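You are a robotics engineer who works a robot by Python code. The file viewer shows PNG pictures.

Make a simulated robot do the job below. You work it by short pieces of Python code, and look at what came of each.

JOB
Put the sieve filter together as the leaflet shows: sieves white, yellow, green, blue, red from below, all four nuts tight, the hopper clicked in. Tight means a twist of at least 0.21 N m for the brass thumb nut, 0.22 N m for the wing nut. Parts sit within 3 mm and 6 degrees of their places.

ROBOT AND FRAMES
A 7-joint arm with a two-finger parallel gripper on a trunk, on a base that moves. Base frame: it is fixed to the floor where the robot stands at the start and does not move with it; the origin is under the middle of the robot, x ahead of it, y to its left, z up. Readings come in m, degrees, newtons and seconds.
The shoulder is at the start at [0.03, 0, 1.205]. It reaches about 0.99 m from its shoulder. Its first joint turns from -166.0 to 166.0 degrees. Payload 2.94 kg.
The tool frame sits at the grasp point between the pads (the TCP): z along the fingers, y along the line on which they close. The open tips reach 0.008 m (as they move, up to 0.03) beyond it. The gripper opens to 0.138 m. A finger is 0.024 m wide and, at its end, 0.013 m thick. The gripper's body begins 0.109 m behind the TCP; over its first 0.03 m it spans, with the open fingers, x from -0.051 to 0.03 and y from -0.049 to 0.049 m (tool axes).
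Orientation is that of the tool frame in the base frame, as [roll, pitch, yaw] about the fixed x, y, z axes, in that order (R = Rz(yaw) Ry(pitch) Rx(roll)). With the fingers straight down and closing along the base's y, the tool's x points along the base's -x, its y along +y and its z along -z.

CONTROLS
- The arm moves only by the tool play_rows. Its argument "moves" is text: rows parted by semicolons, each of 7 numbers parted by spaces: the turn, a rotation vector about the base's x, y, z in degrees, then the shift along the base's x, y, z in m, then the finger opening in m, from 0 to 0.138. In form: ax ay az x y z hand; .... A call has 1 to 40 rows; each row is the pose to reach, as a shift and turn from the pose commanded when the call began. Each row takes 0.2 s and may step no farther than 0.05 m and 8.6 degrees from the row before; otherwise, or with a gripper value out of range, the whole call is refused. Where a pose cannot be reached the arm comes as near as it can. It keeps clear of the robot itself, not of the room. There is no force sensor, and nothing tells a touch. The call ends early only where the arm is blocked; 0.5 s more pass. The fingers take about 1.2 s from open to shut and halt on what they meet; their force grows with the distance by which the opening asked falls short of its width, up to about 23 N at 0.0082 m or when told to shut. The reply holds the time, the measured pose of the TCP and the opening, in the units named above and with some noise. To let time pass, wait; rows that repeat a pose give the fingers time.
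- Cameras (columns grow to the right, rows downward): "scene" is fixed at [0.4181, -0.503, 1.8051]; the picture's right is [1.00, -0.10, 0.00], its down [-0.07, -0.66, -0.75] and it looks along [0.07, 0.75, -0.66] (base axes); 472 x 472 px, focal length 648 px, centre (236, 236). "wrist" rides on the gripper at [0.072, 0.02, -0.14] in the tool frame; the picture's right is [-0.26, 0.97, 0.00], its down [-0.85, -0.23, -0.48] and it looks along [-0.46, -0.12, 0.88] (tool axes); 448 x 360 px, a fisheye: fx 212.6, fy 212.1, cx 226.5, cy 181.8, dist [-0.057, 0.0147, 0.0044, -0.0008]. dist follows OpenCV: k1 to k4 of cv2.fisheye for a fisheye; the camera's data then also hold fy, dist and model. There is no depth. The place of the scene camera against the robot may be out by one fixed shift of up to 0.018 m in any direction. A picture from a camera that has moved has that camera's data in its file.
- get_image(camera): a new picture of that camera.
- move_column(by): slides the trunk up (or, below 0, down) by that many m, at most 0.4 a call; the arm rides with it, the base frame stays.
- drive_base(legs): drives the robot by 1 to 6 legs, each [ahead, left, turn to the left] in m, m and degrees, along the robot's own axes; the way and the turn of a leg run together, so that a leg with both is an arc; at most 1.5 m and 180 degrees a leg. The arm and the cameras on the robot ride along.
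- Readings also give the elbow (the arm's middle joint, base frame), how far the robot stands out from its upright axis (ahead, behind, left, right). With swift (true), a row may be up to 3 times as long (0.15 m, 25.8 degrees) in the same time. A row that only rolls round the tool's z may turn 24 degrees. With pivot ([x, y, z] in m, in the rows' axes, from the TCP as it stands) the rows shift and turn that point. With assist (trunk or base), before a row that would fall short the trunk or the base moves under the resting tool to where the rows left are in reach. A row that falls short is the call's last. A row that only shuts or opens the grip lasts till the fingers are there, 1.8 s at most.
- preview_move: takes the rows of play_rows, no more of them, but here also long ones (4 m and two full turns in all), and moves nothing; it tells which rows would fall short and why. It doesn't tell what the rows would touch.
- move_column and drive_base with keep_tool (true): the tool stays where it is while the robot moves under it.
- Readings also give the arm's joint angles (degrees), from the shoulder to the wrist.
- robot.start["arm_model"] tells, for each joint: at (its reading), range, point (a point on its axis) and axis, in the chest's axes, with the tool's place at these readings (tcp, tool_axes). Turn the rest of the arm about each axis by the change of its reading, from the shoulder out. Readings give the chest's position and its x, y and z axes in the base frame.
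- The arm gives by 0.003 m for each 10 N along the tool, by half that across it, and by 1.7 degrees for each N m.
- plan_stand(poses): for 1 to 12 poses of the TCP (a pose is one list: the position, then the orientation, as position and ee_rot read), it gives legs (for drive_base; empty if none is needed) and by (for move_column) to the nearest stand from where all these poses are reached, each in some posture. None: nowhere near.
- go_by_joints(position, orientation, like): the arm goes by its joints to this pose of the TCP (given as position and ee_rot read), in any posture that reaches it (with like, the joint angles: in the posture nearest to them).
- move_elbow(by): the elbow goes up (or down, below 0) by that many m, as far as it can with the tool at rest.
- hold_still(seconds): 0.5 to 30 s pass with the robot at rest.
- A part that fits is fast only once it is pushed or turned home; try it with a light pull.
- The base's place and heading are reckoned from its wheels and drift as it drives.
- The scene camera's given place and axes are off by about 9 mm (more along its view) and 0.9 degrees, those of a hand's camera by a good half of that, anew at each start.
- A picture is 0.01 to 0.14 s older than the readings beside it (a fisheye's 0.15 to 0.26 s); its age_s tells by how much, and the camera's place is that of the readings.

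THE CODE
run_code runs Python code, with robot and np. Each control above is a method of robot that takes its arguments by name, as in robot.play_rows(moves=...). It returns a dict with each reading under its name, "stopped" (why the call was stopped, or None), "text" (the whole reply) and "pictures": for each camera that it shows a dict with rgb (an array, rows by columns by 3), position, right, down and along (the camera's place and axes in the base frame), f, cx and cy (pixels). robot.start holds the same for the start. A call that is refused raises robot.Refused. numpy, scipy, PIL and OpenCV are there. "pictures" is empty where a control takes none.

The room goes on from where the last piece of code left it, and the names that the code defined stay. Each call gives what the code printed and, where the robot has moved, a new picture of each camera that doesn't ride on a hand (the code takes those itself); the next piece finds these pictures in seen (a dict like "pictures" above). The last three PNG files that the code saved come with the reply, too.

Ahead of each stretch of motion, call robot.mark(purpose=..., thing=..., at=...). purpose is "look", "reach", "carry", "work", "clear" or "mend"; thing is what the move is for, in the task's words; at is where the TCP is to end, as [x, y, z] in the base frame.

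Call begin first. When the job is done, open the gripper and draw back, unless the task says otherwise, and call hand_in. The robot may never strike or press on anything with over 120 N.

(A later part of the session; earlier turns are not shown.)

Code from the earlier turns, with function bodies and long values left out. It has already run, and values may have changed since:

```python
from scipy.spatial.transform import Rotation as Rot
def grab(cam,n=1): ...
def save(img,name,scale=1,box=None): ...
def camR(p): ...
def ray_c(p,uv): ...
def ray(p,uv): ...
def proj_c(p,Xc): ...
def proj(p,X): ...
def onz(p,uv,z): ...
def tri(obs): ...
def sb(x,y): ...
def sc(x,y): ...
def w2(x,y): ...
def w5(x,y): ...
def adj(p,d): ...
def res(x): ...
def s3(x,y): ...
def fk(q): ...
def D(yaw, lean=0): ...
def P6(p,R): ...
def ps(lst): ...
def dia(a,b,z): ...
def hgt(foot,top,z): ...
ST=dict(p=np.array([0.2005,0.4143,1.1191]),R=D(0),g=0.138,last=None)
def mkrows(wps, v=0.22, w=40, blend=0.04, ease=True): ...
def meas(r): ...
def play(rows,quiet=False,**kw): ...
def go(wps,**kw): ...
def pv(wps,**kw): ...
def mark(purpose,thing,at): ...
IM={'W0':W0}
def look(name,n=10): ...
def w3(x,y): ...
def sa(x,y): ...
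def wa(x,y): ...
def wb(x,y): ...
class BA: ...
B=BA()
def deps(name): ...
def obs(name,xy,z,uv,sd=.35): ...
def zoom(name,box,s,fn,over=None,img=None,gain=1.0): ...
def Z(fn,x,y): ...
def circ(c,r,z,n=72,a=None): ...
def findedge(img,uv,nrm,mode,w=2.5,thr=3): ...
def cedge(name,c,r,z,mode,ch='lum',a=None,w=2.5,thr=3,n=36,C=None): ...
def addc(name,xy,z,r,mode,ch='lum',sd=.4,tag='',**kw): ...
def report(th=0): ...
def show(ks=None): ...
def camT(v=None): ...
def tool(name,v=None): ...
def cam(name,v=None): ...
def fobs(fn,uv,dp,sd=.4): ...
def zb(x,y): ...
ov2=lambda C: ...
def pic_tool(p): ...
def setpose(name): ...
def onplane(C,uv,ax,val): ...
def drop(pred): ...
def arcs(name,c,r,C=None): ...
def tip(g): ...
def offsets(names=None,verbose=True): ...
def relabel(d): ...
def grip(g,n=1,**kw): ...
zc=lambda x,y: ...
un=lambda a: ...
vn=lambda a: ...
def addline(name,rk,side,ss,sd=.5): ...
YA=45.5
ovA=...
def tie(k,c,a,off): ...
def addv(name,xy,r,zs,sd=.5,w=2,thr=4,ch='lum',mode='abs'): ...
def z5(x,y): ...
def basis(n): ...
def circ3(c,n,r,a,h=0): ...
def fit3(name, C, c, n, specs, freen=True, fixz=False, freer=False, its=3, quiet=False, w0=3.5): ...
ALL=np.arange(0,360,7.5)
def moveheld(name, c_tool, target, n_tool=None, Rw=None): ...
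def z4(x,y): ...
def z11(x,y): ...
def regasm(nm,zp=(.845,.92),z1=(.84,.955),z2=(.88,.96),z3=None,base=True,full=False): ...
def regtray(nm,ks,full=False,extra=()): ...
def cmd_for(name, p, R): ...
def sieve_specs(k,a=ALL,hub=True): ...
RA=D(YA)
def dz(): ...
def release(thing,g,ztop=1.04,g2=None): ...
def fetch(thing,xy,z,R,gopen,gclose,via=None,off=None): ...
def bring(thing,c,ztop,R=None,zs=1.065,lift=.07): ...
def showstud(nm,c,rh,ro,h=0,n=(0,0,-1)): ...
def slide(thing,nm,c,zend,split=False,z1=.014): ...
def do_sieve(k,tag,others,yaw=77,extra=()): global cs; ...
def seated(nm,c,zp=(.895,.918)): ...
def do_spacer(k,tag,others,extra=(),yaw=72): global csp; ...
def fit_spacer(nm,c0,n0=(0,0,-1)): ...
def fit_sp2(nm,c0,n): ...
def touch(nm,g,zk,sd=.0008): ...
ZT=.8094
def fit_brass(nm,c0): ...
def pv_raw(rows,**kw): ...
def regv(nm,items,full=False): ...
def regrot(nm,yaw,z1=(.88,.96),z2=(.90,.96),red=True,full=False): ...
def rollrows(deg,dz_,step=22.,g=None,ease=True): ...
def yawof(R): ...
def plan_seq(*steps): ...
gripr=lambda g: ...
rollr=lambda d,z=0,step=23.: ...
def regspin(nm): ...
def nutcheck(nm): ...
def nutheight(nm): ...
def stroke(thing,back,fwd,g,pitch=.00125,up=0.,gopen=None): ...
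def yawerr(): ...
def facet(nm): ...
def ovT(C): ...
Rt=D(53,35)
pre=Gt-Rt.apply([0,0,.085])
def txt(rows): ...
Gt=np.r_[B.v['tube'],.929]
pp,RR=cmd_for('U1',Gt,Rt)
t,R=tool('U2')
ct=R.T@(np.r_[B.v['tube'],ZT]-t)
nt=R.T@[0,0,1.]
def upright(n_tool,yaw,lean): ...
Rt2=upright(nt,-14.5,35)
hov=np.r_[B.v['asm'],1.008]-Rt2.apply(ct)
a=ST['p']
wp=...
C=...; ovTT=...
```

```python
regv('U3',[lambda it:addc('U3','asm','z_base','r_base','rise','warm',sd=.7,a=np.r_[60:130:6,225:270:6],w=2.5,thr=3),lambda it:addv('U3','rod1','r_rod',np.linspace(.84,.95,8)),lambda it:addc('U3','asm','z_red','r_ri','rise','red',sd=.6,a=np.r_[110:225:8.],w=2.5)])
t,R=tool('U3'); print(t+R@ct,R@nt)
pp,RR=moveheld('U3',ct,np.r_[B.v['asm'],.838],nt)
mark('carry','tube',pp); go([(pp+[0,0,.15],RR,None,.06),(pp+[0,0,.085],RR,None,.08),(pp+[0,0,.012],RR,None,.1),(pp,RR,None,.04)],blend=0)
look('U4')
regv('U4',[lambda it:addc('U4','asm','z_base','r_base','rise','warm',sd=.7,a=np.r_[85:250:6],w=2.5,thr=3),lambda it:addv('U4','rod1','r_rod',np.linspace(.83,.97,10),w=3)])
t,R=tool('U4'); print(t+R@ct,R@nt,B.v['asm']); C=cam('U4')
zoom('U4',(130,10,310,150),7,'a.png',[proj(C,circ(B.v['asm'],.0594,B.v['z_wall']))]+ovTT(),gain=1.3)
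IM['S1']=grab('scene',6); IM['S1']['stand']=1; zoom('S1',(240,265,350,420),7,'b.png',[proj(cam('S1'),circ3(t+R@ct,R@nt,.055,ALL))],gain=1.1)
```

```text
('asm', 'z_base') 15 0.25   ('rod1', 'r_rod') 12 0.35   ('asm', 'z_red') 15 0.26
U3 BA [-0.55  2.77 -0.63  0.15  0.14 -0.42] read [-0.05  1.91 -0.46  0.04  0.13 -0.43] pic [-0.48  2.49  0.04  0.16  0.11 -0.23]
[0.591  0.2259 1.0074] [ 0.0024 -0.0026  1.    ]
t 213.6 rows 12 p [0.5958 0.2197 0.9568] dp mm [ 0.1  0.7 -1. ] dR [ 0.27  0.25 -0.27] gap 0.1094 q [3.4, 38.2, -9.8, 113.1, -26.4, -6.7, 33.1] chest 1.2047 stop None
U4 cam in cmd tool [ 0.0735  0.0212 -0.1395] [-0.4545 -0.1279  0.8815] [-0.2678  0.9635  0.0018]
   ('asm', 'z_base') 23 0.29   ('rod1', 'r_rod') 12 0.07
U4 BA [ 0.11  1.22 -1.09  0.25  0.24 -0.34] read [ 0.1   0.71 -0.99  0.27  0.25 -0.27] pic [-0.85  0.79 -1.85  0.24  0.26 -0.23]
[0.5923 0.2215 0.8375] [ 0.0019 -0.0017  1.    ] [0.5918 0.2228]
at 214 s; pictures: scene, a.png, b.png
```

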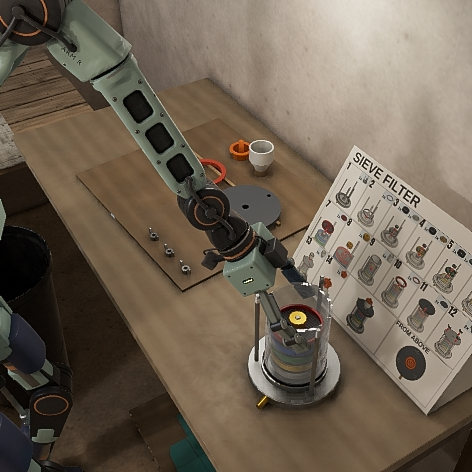

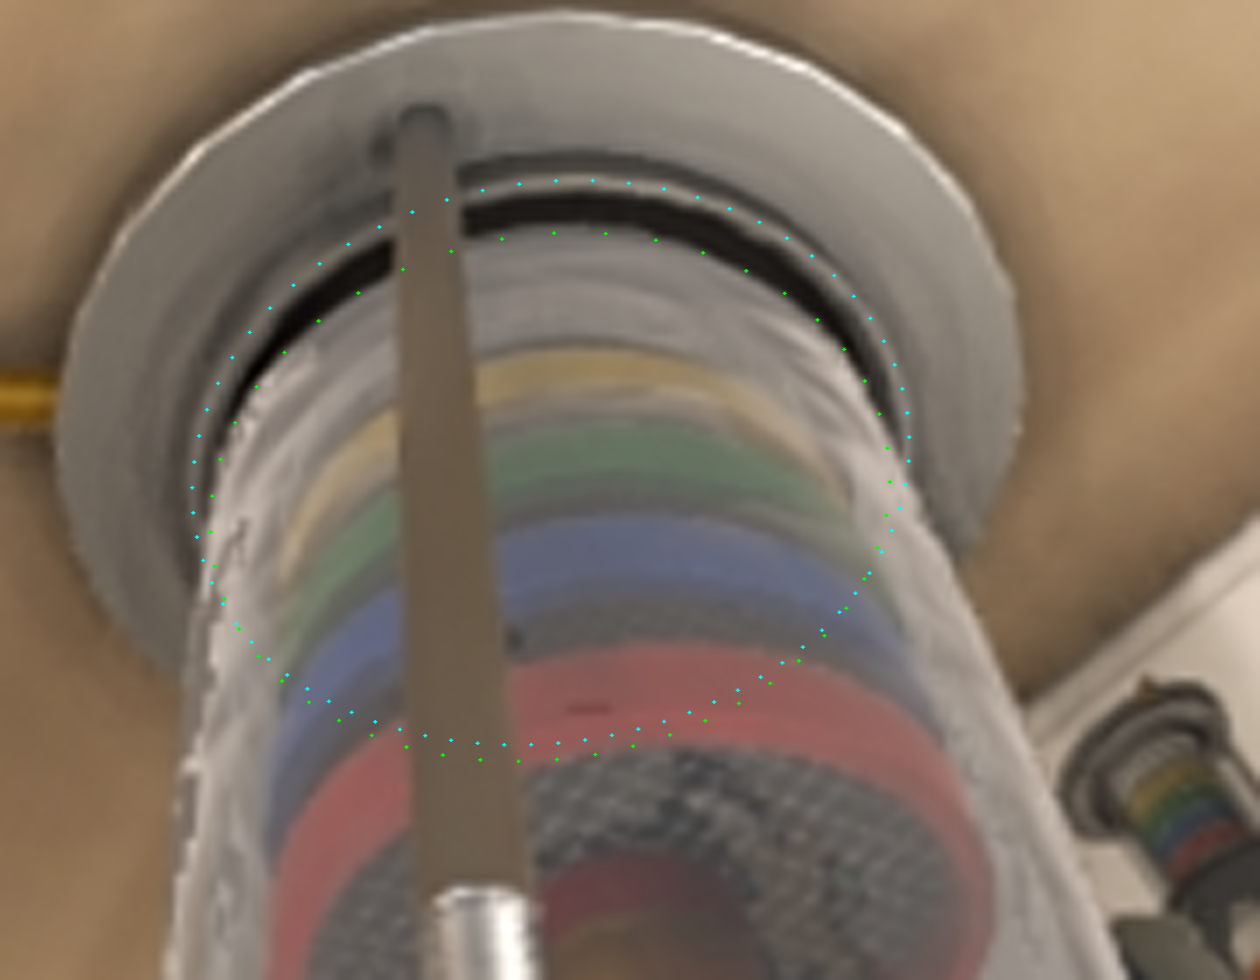

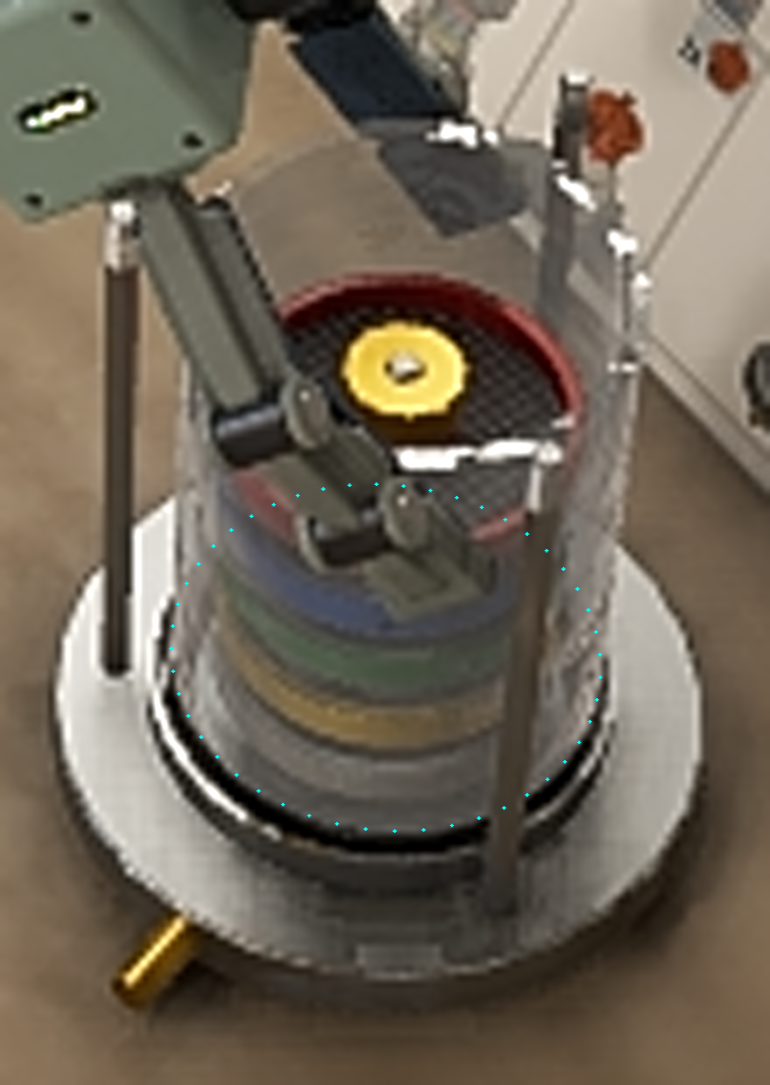

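```python
c2,_,q=fit3('U4',camT(),ct,nt,[(.0555,0,'fall','lum',np.r_[-75:-32:5,-15:76:5])],freen=False,fixz=True,freer=True,w0=2.5); print(t+R@c2)
pp,RR=moveheld('U4',(ct+c2)/2,np.r_[B.v['asm'],.8203],nt)
mark('carry','tube',pp); go([(pp+[0,0,.015],RR,None,.012),(pp,RR,None,.025)],blend=0,ease=False)
look('U5')
regv('U5',[lambda it:addc('U5','asm','z_base','r_base','rise','warm',sd=.7,a=np.r_[85:250:6],w=2.5,thr=3),lambda it:addv('U5','rod1','r_rod',np.linspace(.83,.97,10),w=3)])
t,R=tool('U5'); print(t+R@ct,R@nt,B.v['asm']); C=cam('U5')
zoom('U5',(130,10,310,150),7,'a.png',[proj(C,circ(B.v['asm'],.0594,B.v['z_wall']))]+ovTT(),gain=1.3)
```

```text
U4 c mm [71.92 -0.55 95.08] n [-0.577   0.0042 -0.8167] r [np.float64(54.58)] pts [25] mad 0.1
[0.5918 0.2214 0.8375]
t 214.9 rows 5 p [0.5964 0.2214 0.942 ] dp mm [1.1 0.8 1.5] dR [ 0.18 -0.01 -0.33] gap 0.1094 q [1.5, 40.5, -11.9, 113.1, -25.0, -9.5, 32.9] chest 1.2048 stop None
U5 cam in cmd tool [ 0.0723  0.0214 -0.1417] [-0.4587 -0.1284  0.8794] [-0.2688  0.9632  0.0004]
   ('asm', 'z_base') 26 0.30   ('rod1', 'r_rod') 10 0.12
U5 BA [-0.16  0.85  1.62  0.18  0.06 -0.34] read [ 1.14  0.79  1.45  0.18 -0.01 -0.33] pic [-0.77  0.89  1.39  0.21 -0.02 -0.28]
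[0.5922 0.2224 0.823 ] [-0.0033  0.0013  1.    ] [0.5918 0.2228]
at 215 s; pictures: scene, a.png
```

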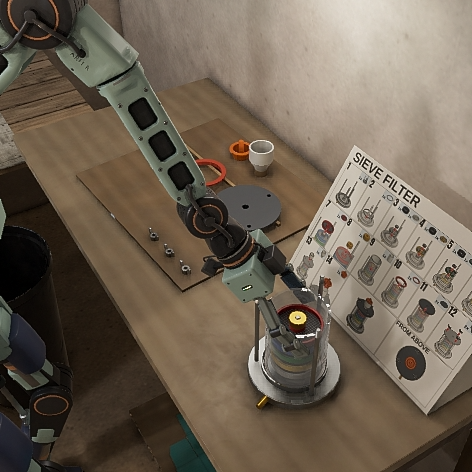

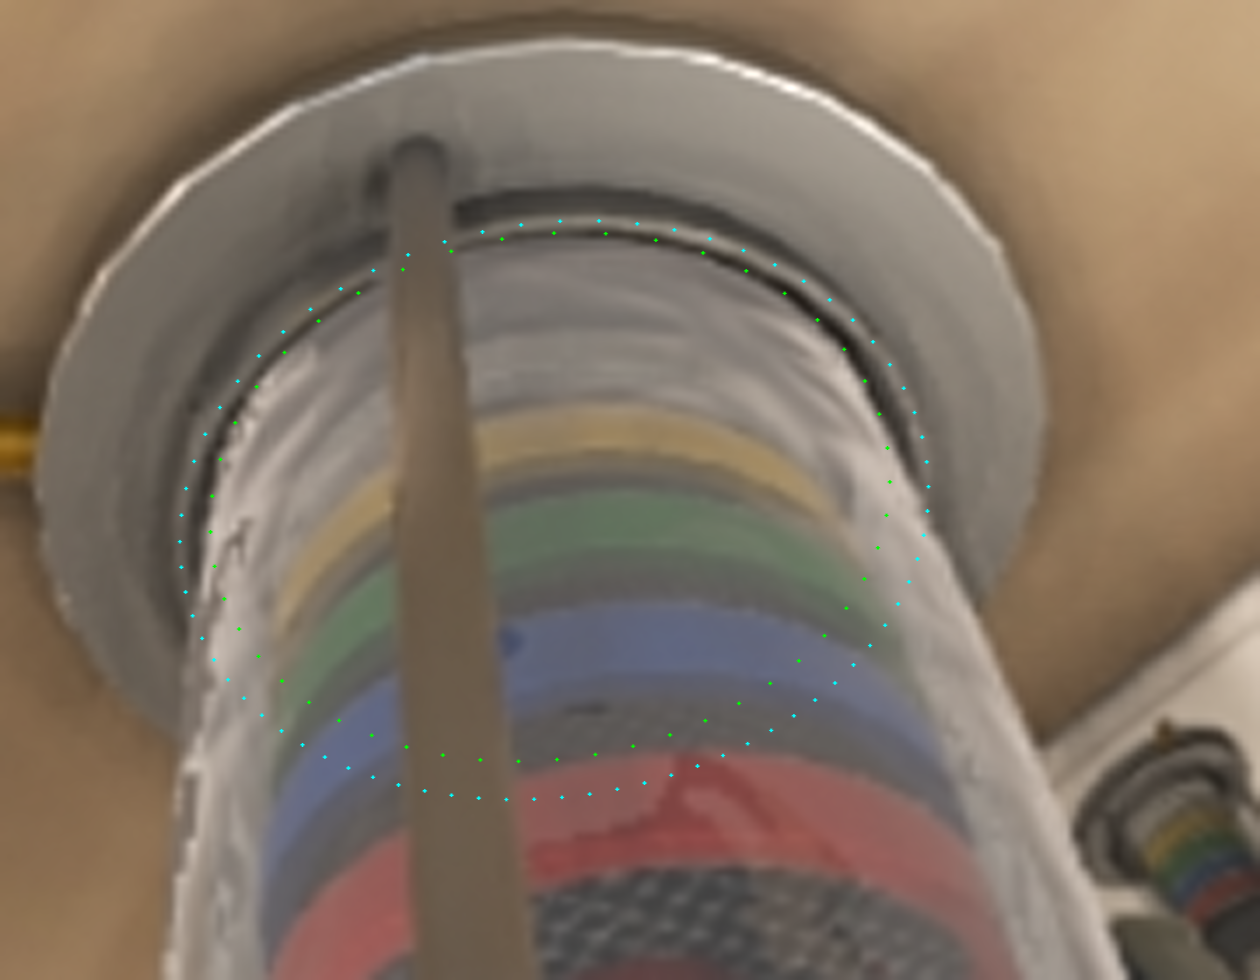

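```python
release('tube',.128,ztop=1.045)
v=B.v
def around(nm,X,h,fn,s,ov,gain=1.5):
    u=proj(cam(nm),X)[0].round().astype(int); box=(max(u[0]-h[0],0),max(u[1]-h[1],0),min(u[0]+h[0],IM[nm]['avg'].shape[1]),min(u[1]+h[1],IM[nm]['avg'].shape[0])); zoom(nm,box,s,fn,ov,gain=gain)
ovG=lambda C:[proj(C,circ(v['gasket'],.0555,v['z_ga'],36)),(proj(C,circ(v['gasket'],.0555,v['z_ga']-.004,36)),(255,255,0)),(proj(C,circ(v['gasket'],.044,v['z_ga'],36)),(0,255,0)),(proj(C,circ(v['gasket'],.044,v['z_rail'],36)),(255,255,255))]
around('N2',np.r_[v['gasket'],.825],(42,42),'a.png',12,ovG(cam('N2'))); around('D',np.r_[v['gasket'],.825],(62,62),'b.png',8,ovG(cam('D')),1.2)
IM['S1']=grab('scene',8); IM['S1']['stand']=1; zoom('S1',(240,255,350,420),7,'c.png',[(proj(cam('S1'),circ(v['asm'],.055,.963)),(255,255,0))],gain=1.1)
```

```text
t 216.6 rows 5 p [0.597  0.2208 1.0446] dp mm [ 1.7  0.2 -0.4] dR [-0.16 -0.02 -0.46] gap 0.1275 q [11.8, 27.1, 0.9, 112.6, -27.7, 5.5, 30.5] chest 1.2047 stop None
at 217 s; pictures: scene, a.png, b.png, c.png
```

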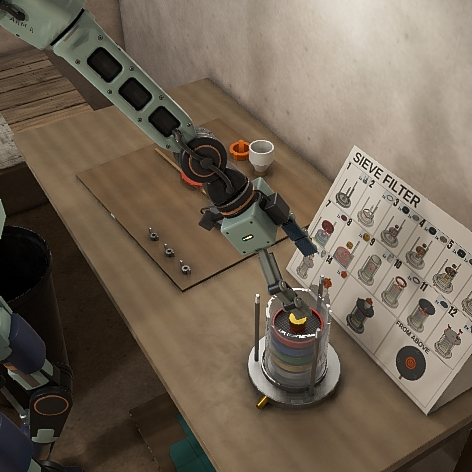

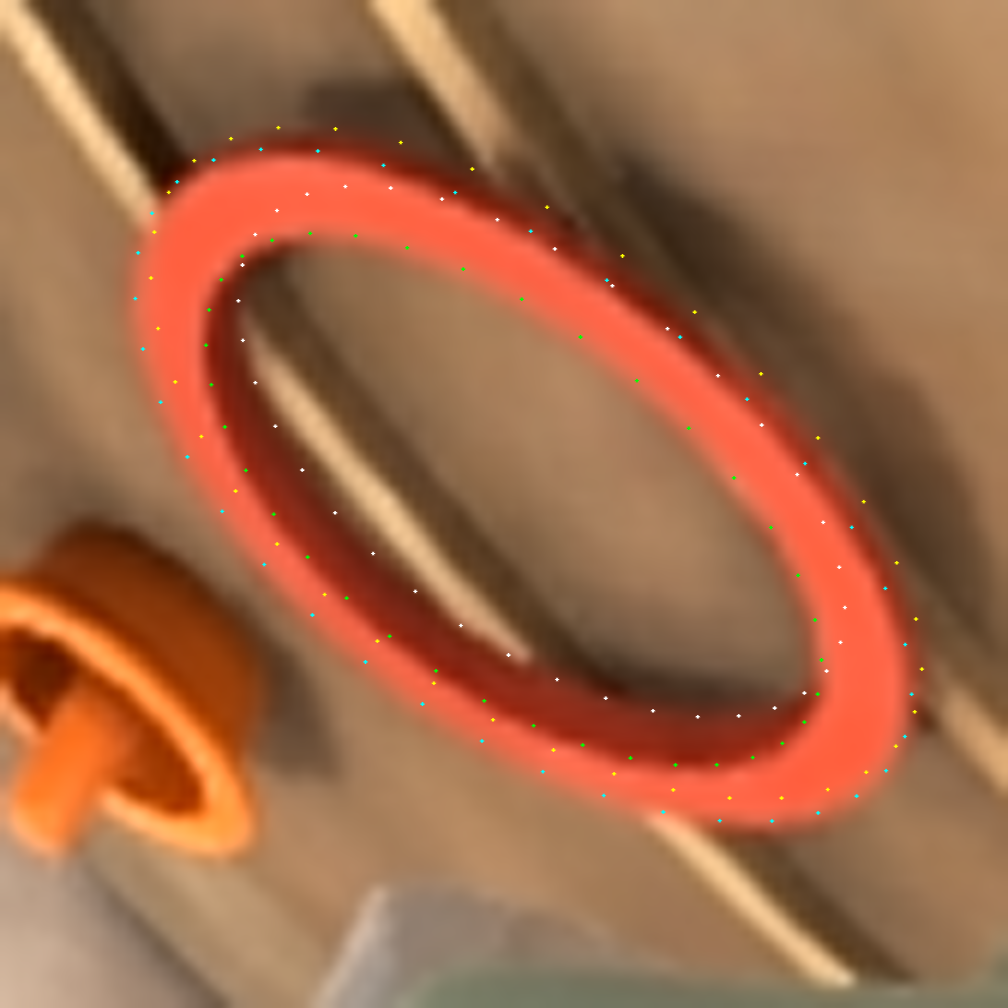

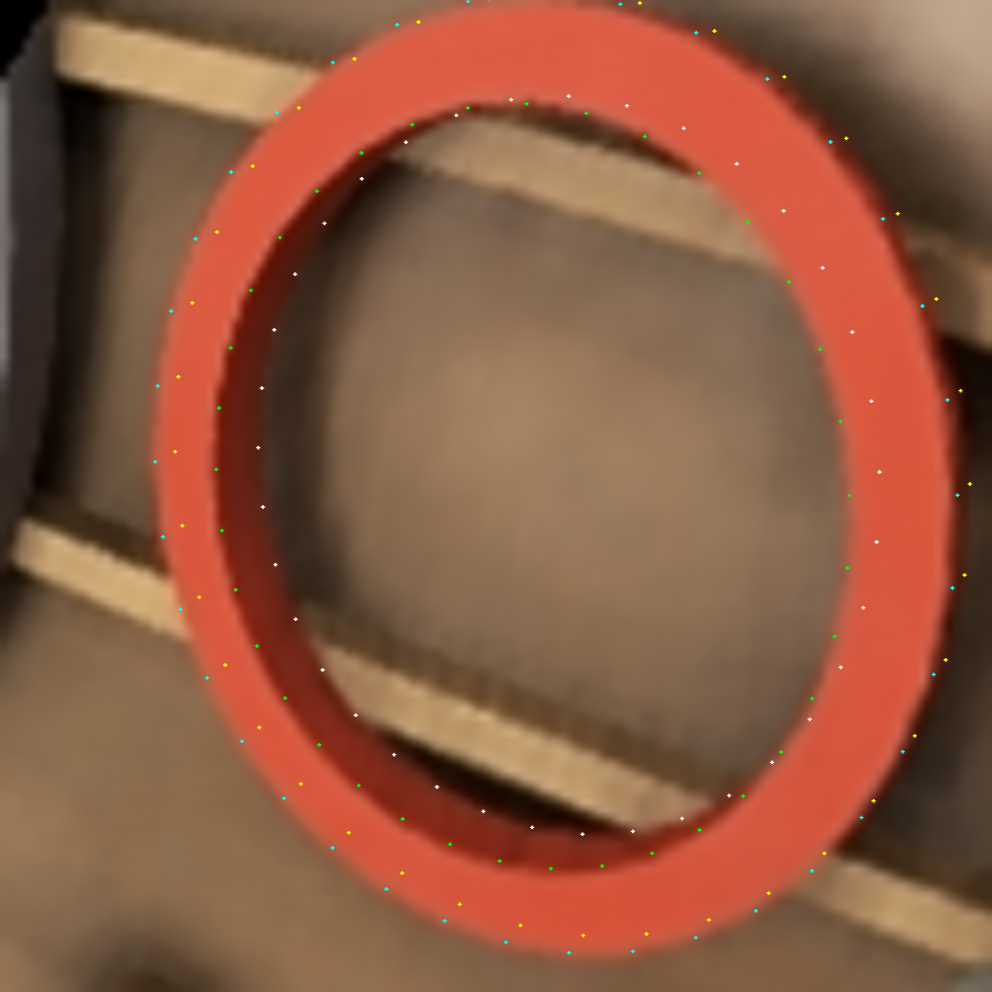

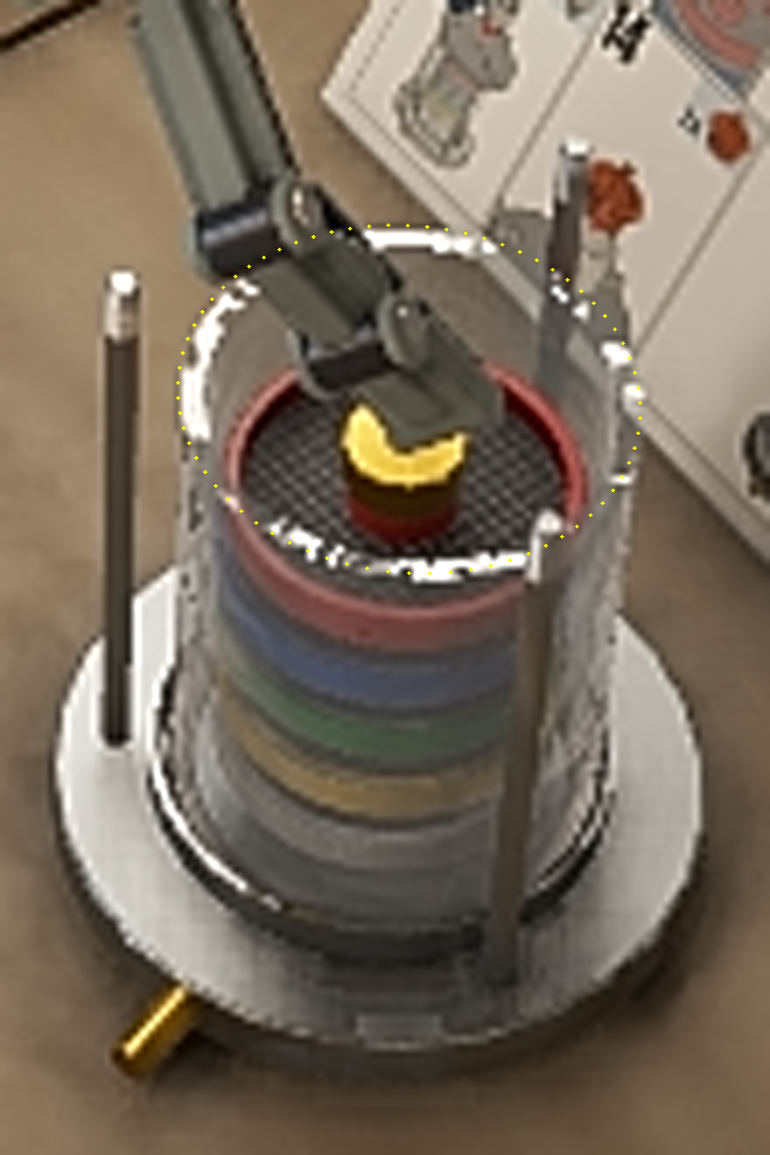

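```python
pre=np.r_[B.v['gasket'],.875]
wp=[([.57,.36,1.06],D(5,25),None),([.49,.68,.99],D(40,4),.126),(pre+[0,0,.04],RA,.126,.2),(pre,RA,.126,.12)]
if pv(wp,blend=[.07,.07,.02]):
    mark('reach','gasket',pre); go(wp,blend=[.07,.07,.02],v=.24)
    look('V1'); setpose('V1'); deps('V1')
    B.var('r_gai',.044); B.v['r_gai'][:]=.044
    regv('V1',[lambda it:addc('V1','gasket','z_ga','r_ga','fall','red',sd=.5,n=36,w=3),lambda it:addc('V1','hop','z_hop','r_hop','ridge','b',sd=.6,n=24,w=2.5),lambda it:addc('V1','lidc','z_lid','r_lid','rise','warm',sd=.6,a=np.r_[-10:50:6,190:230:6],w=2,thr=1.5)])
    t,R=tool('V1'); print(t)
    G=np.r_[B.v['gasket'],B.v['z_ga'][0]-.0048+tip(.110)]; pp,RR=cmd_for('V1',G,RA); mark('reach','gasket',pp)
    go([(pp+[0,0,.01],RR,.122,.08),(pp,RR,.122,.04)],blend=0); grip(.102)
    look('V2'); regv('V2',[lambda it:addc('V2','hop','z_hop','r_hop','ridge','b',sd=.6,n=24,w=2.5),lambda it:addc('V2','lidc','z_lid','r_lid','rise','warm',sd=.6,a=np.r_[-10:50:6,190:230:6],w=2,thr=1.5)])
    t,R=tool('V2'); c0=R.T@(np.r_[B.v['gasket'],B.v['z_ga']]-t); print(t,c0)
    gs=[(.0555,0,'fall','red',ALL),(.044,0,'rise','red',ALL)]
    cg,_,q=fit3('V2',camT(),c0,[0,0,-1],gs,freen=False,fixz=True,freer=True,w0=2.5); fit3('V2',camT(),c0,[0,0,-1],gs,w0=2.5)
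    zoom('V2',(0,0,448,300),3,'a.png',[q],gain=1.2)
```

```text
18 every row is in reach
t 220.5 rows 17 p [0.4692 0.8171 0.8746] dp mm [ 0.7  1.4 -0.4] dR [ 0.   -0.14 -0.3 ] gap 0.1263 q [-31.7, 71.8, 31.2, 54.4, -34.2, 61.4, 15.3] chest 1.2046 stop None
V1 cam in cmd tool [ 0.0725  0.021  -0.1411] [-0.4585 -0.1293  0.8793] [-0.2659  0.9639  0.003 ]
   ('gasket', 'z_ga') 36 0.07   ('hop', 'z_hop') 15 0.19   ('lidc', 'z_lid') 17 0.13
V1 BA [-0.47  0.6   0.68 -0.07 -0.06 -0.21] read [ 0.72  1.37 -0.4   0.   -0.14 -0.3 ] pic [-0.22 -0.12  1.07 -0.15 -0.06 -0.18]
[0.468  0.8163 0.8757]
t 221.8 rows 4 p [0.4684 0.8153 0.8403] dp mm [-0.6  0.2 -0.6] dR [-0.28 -0.13 -0.01] gap 0.1229 q [-32.3, 75.3, 30.2, 52.7, -34.6, 59.3, 14.6] chest 1.2046 stop None
t 222.9 rows 1 p [0.4685 0.8154 0.8405] dp mm [-0.5  0.3 -0.4] dR [-0.14 -0.13 -0.01] gap 0.1104 q [-32.2, 75.2, 30.3, 52.8, -34.6, 59.2, 14.6] chest 1.2046 stop None
V2 cam in cmd tool [ 0.0723  0.0215 -0.141 ] [-0.4586 -0.128   0.8794] [-0.2635  0.9648  0.0029]
   ('lidc', 'z_lid') 17 0.07
V2 BA [-0.39  0.3   0.62 -0.2  -0.11 -0.01] read [-0.45  0.27 -0.37 -0.14 -0.13 -0.01] pic [-0.63  0.53  0.94 -0.16 -0.04 -0.03]
[0.4686 0.8154 0.8415] [-0.0002  0.0003  0.0143]
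V2 c mm [-0.55 -0.23 14.34] n [ 0.  0. -1.] r [np.float64(55.5), np.float64(44.37)] pts [48, 45] mad 0.17
V2 c mm [-0.42 -0.02 14.48] n [ 0.0099  0.0167 -0.9998] r [np.float64(55.5), np.float64(44.0)] pts [48, 45] mad 0.2
at 223 s; pictures: scene, a.png
```

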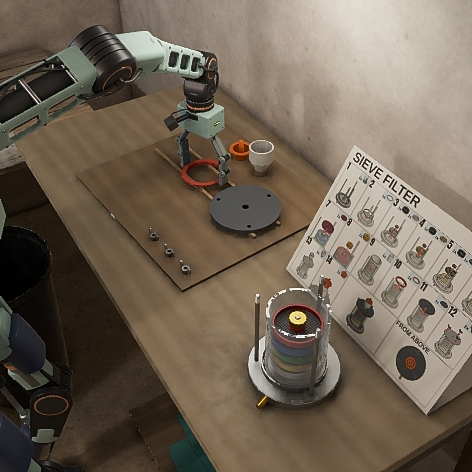

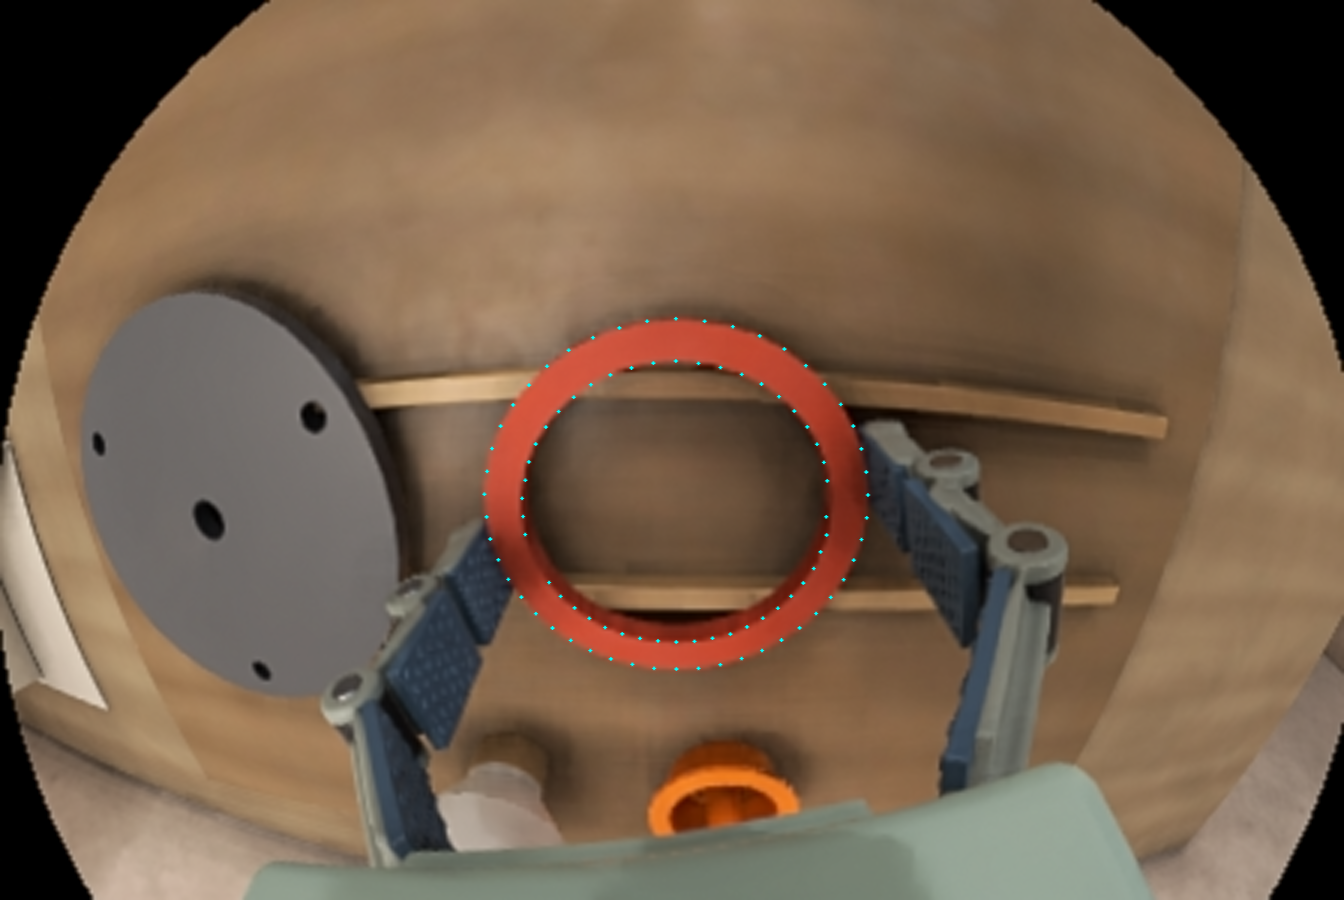

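```python
OFA=np.array([0,.0005,-.0002])
bring('gasket',cg,.979)
look('V3'); regrot('V3',YA,z1=(.93,.972),z2=(.93,.972),red=False)
cg2,ng,q=fit3('V3',camT(),cg,[0,0,-1],gs,w0=2.5); t,R=tool('V3'); print(t+R@cg,R@ng,B.v['asm']); C=cam('V3')
zoom('V3',(110,50,350,260),5,'a.png',[(proj(C,circ(B.v['asm'],.055,.963)),(255,255,0)),(proj(C,circ(B.v['asm'],.05,.963)),(0,255,255))]+ovA(C)[2:5],gain=1.2)
IM['S1']=grab('scene',8); IM['S1']['stand']=1; zoom('S1',(245,265,350,350),10,'c.png',[(proj(cam('S1'),circ(B.v['asm'],.055,.963)),(255,255,0))],gain=1.1)
```

```text
22 every row is in reach
t 227.5 rows 21 p [0.592  0.222  0.9914] dp mm [ 0.7 -0.1 -2.1] dR [ 0.07  0.21 -0.1 ] gap 0.1089 q [32.0, 51.9, 34.2, 75.5, -30.1, 61.6, -39.2] chest 1.2047 stop None
V3 cam in cmd tool [ 0.0714  0.0207 -0.1403] [-0.4584 -0.1214  0.8804] [-0.261   0.9654 -0.0029]
   ('asm', 'z_base') 18 0.34   ('rod1', 'r_rod') 14 0.10   ('rod2', 'r_rod') 16 0.08
V3 BA [ 0.29 -0.14 -1.05  0.02  0.17 -0.02] read [ 0.73 -0.11 -2.14  0.07  0.21 -0.1 ] pic [-0.13  1.38  0.05  0.07  0.23  0.11]
V3 c mm [-0.69 -0.22 11.3 ] n [ 0.0194  0.035  -0.9992] r [np.float64(55.5), np.float64(44.0)] pts [48, 33] mad 0.2
[0.5921 0.2222 0.9781] [-0.0356  0.0104  0.9993] [0.5918 0.2228]
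at 228 s; pictures: scene, a.png, c.png
```

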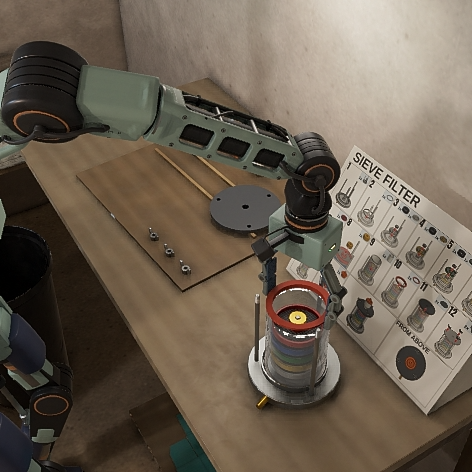

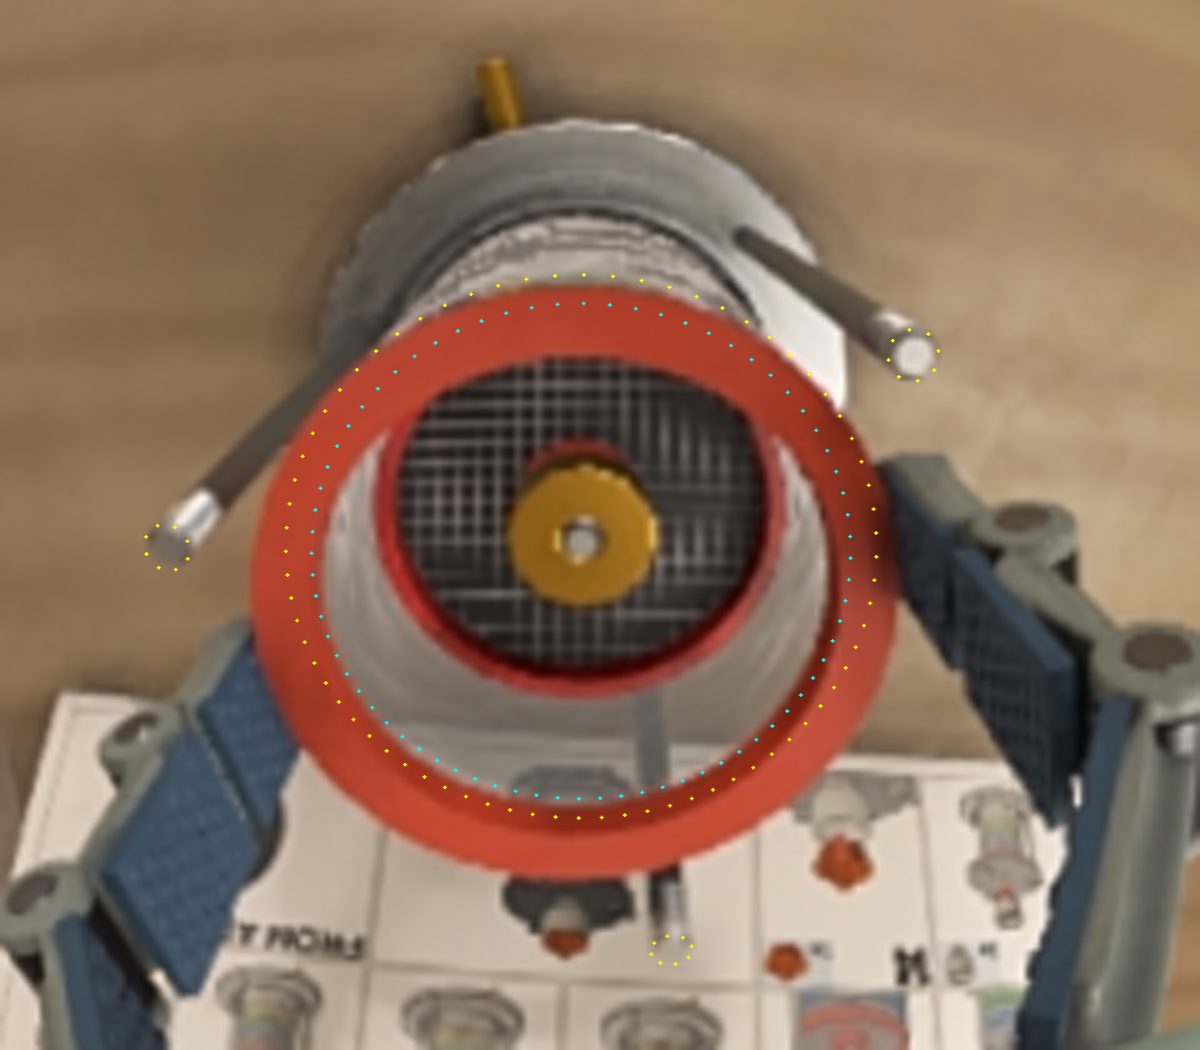

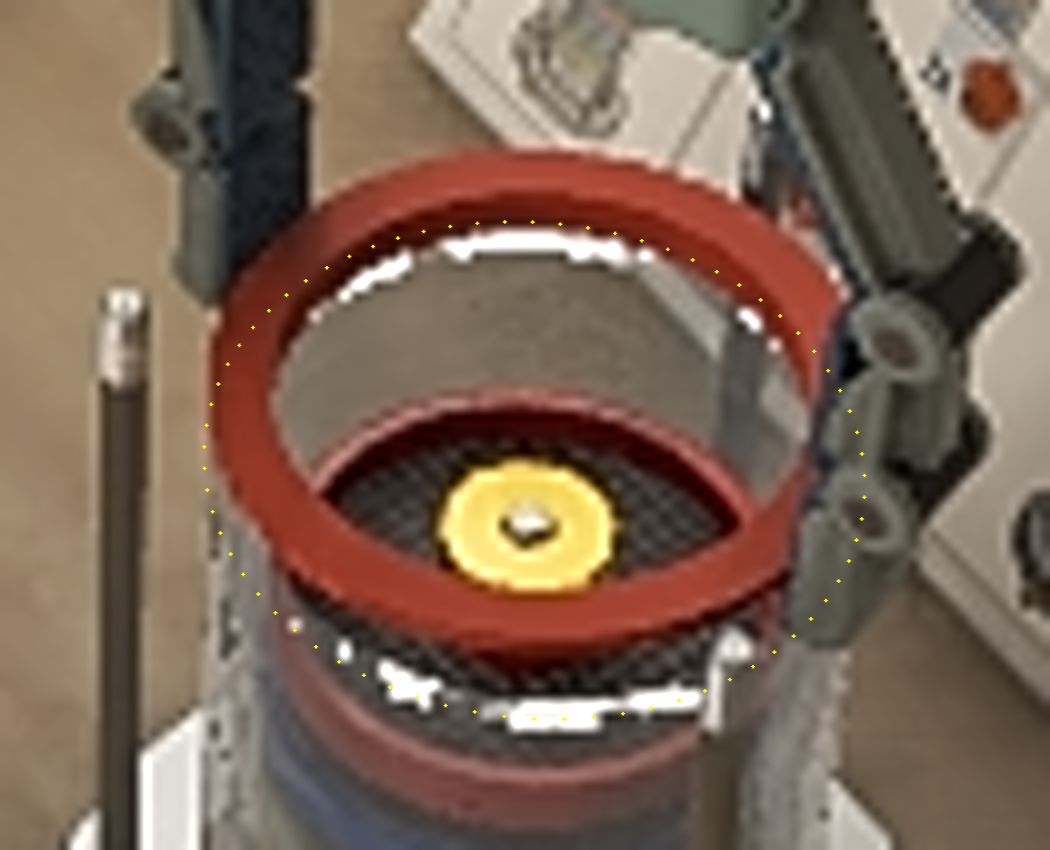

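```python
for nm in('V2','V3'): c_,n_,q=fit3(nm,camT(),cg,[0,0,-1],gs[:1],w0=3.5)
ov=[proj(camT(),circ3(cg,[0,0,-1],r_,ALL)) for r_ in(.0555,.0444)]
zoom('V2',(140,95,325,235),6,'a.png',ov,gain=1.2); zoom('V3',(140,95,325,235),6,'b.png',ov,gain=1.2)
```

```text
V2 c mm [-0.59  0.04 14.69] n [ 0.0048  0.0186 -0.9998] r [np.float64(55.5)] pts [48] mad 0.07
V3 c mm [-0.76 -0.26 11.27] n [ 0.0123  0.0352 -0.9993] r [np.float64(55.5)] pts [48] mad 0.1
at 228 s; pictures: a.png, b.png
```

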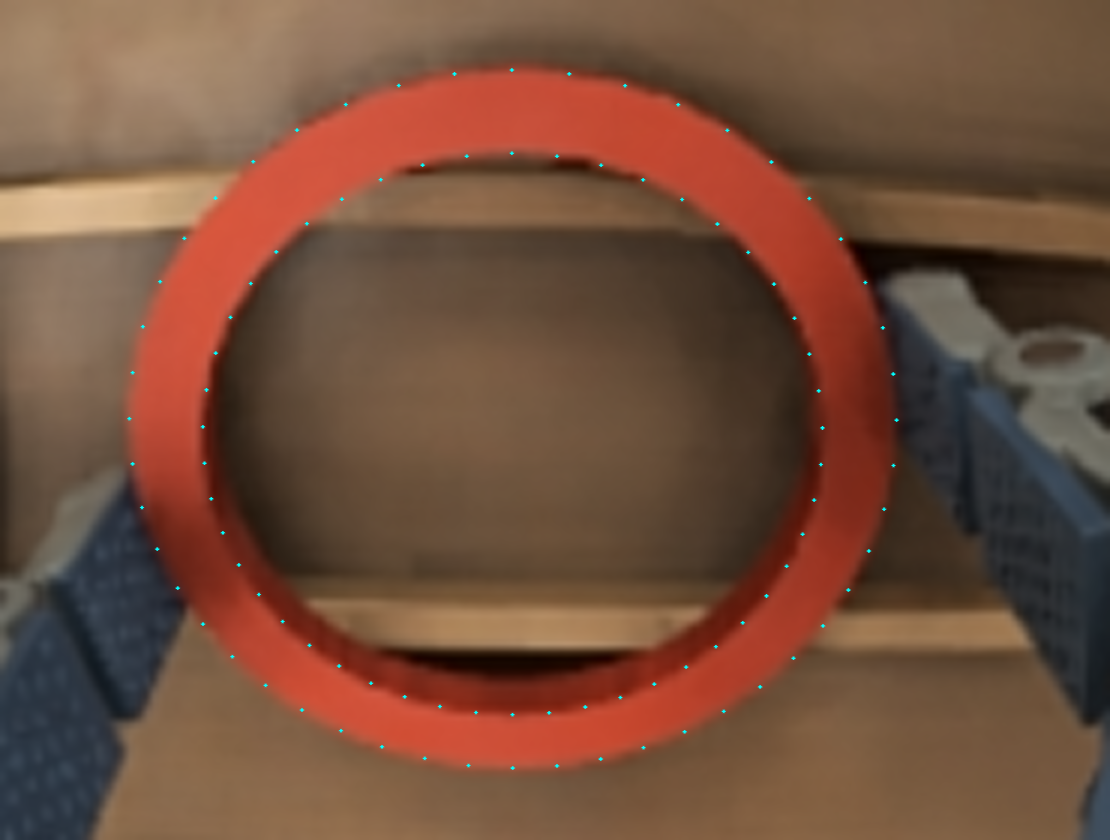

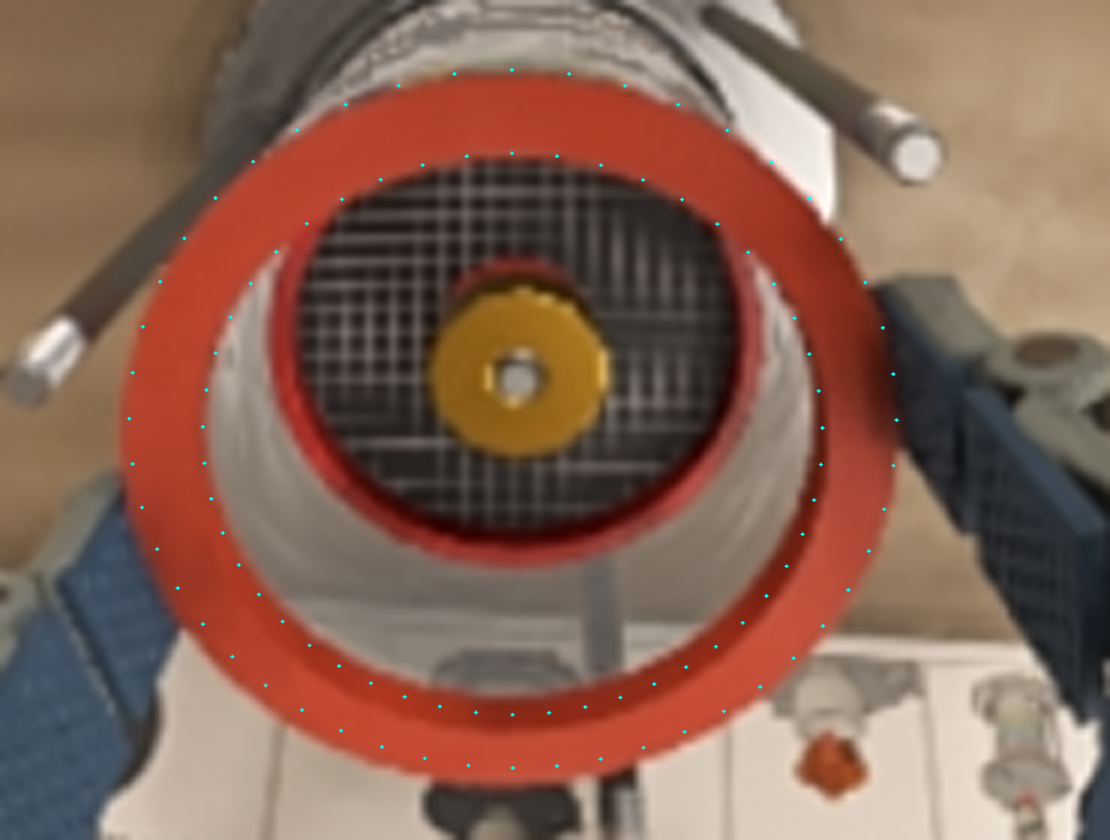

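```python
cg=np.array([-.0007,-.0004,.0112]); pp,RR=moveheld('V3',cg,[.592,.2226,.9718]); mark('carry','gasket',pp); go([(pp+[0,0,.004],None,None,.015),(pp,None,None,.015)],blend=0,ease=False)
look('V4'); regrot('V4',YA,z1=(.93,.972),z2=(.93,.972),red=False); c_,n_,q=fit3('V4',camT(),cg,[0,0,-1],gs[:1],w0=2.5); t,R=tool('V4'); print(t,t+R@c_,B.v['asm'])
if np.linalg.norm((t+R@c_)[:2]-[.592,.2226])<.0011:
    mark('clear','gasket',ST['p']); grip(.122)
    look('V5'); regrot('V5',YA,z1=(.93,.972),z2=(.93,.972),red=False); C=cam('V5')
    c_,n_,q=fit3('V5',C,np.r_[B.v['asm'],.967],[0,0,1],gs[:1],w0=4)
    zoom('V5',(110,50,350,260),4,'a.png',[q],gain=1.2)
    IM['S1']=grab('scene',8); IM['S1']['stand']=1; zoom('S1',(245,265,350,350),10,'c.png',[(proj(cam('S1'),circ(B.v['asm'],.0555,.966)),(255,255,0))],gain=1.1)
```

```text
t 228.6 rows 4 p [0.5913 0.2234 0.9843] dp mm [0.3 0.9 0.2] dR [-0.    0.14 -0.1 ] gap 0.1089 q [31.8, 52.4, 33.8, 75.9, -30.3, 60.7, -38.9] chest 1.2047 stop None
V4 cam in cmd tool [ 0.0714  0.0219 -0.1394] [-0.4574 -0.1246  0.8805] [-0.2618  0.9651  0.0006]
   ('asm', 'z_base') 18 0.26   ('rod1', 'r_rod') 12 0.11   ('rod2', 'r_rod') 16 0.07
V4 BA [ 0.27  0.96 -0.3  -0.05  0.06 -0.03] read [ 0.33  0.88  0.24 -0.    0.14 -0.1 ] pic [-0.77  1.78 -0.79 -0.1   0.14  0.07]
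V4 c mm [-0.79 -0.31 11.28] n [ 0.0132  0.0327 -0.9994] r [np.float64(55.5)] pts [48] mad 0.1
[0.5912 0.2235 0.9838] [0.592  0.2238 0.9725] [0.5918 0.2228]
at 229 s; pictures: scene
```

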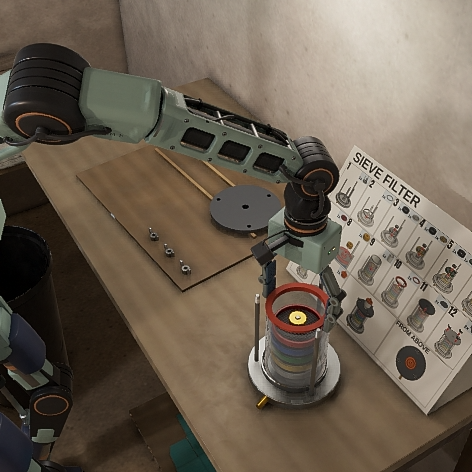

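```python
pp=ST['p']+[0,-.001,-.0015]; mark('carry','gasket',pp); go([(pp,None,None,.01)],ease=False)
look('V4b'); regrot('V4b',YA,z1=(.93,.972),z2=(.93,.972),red=False); t,R=tool('V4b'); print(t,t+R@c_)
if np.linalg.norm((t+R@c_)[:2]-[.592,.2226])<.0012:
    mark('clear','gasket',ST['p']); grip(.122)
    look('V5'); regrot('V5',YA,z1=(.93,.972),z2=(.93,.972),red=False); C=cam('V5')
    c_,n_,q=fit3('V5',C,np.r_[B.v['asm'],.967],[0,0,1],gs[:1],w0=4)
    zoom('V5',(110,50,350,260),4,'a.png',[q],gain=1.2)
    IM['S1']=grab('scene',8); IM['S1']['stand']=1; zoom('S1',(245,265,350,350),10,'c.png',[(proj(cam('S1'),circ(B.v['asm'],.0555,.966)),(255,255,0))],gain=1.1)
```

```text
t 229.0 rows 1 p [0.5911 0.2224 0.983 ] dp mm [0.1 0.9 0.4] dR [-0.    0.14 -0.1 ] gap 0.1089 q [31.9, 52.5, 33.8, 75.9, -30.4, 60.6, -39.0] chest 1.2047 stop None
V4b cam in cmd tool [ 0.0736  0.0211 -0.1395] [-0.4598 -0.123   0.8795] [-0.2613  0.9652 -0.0017]
   ('asm', 'z_base') 18 0.36   ('rod1', 'r_rod') 14 0.11   ('rod2', 'r_rod') 16 0.12
V4b BA [ 0.03  1.42 -0.04  0.04  0.05  0.05] read [ 0.13  0.88  0.44 -0.    0.14 -0.1 ] pic [-1.68  0.05 -0.52  0.07  0.1   0.1 ]
[0.591  0.2229 0.9825] [0.5918 0.2233 0.9712]
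t 229.5 rows 1 p [0.5911 0.2224 0.983 ] dp mm [0.1 0.9 0.4] dR [-0.    0.14 -0.1 ] gap 0.1219 q [31.9, 52.5, 33.8, 75.9, -30.4, 60.6, -39.0] chest 1.2047 stop None
V5 cam in cmd tool [ 0.0737  0.021  -0.1395] [-0.46   -0.1231  0.8794] [-0.2614  0.9653 -0.0016]
   ('asm', 'z_base') 18 0.24   ('rod1', 'r_rod') 14 0.08   ('rod2', 'r_rod') 16 0.05
V5 BA [-0.07  0.45 -0.06  0.03  0.03  0.  ] read [ 0.13  0.88  0.44 -0.    0.14 -0.1 ] pic [-1.65 -0.05 -0.51  0.07  0.09  0.1 ]
V5 c mm [591.67 222.39 963.13] n [-0.0089 -0.0085  0.9999] r [np.float64(55.5)] pts [48] mad 0.1
at 230 s; pictures: scene, a.png, c.png
```

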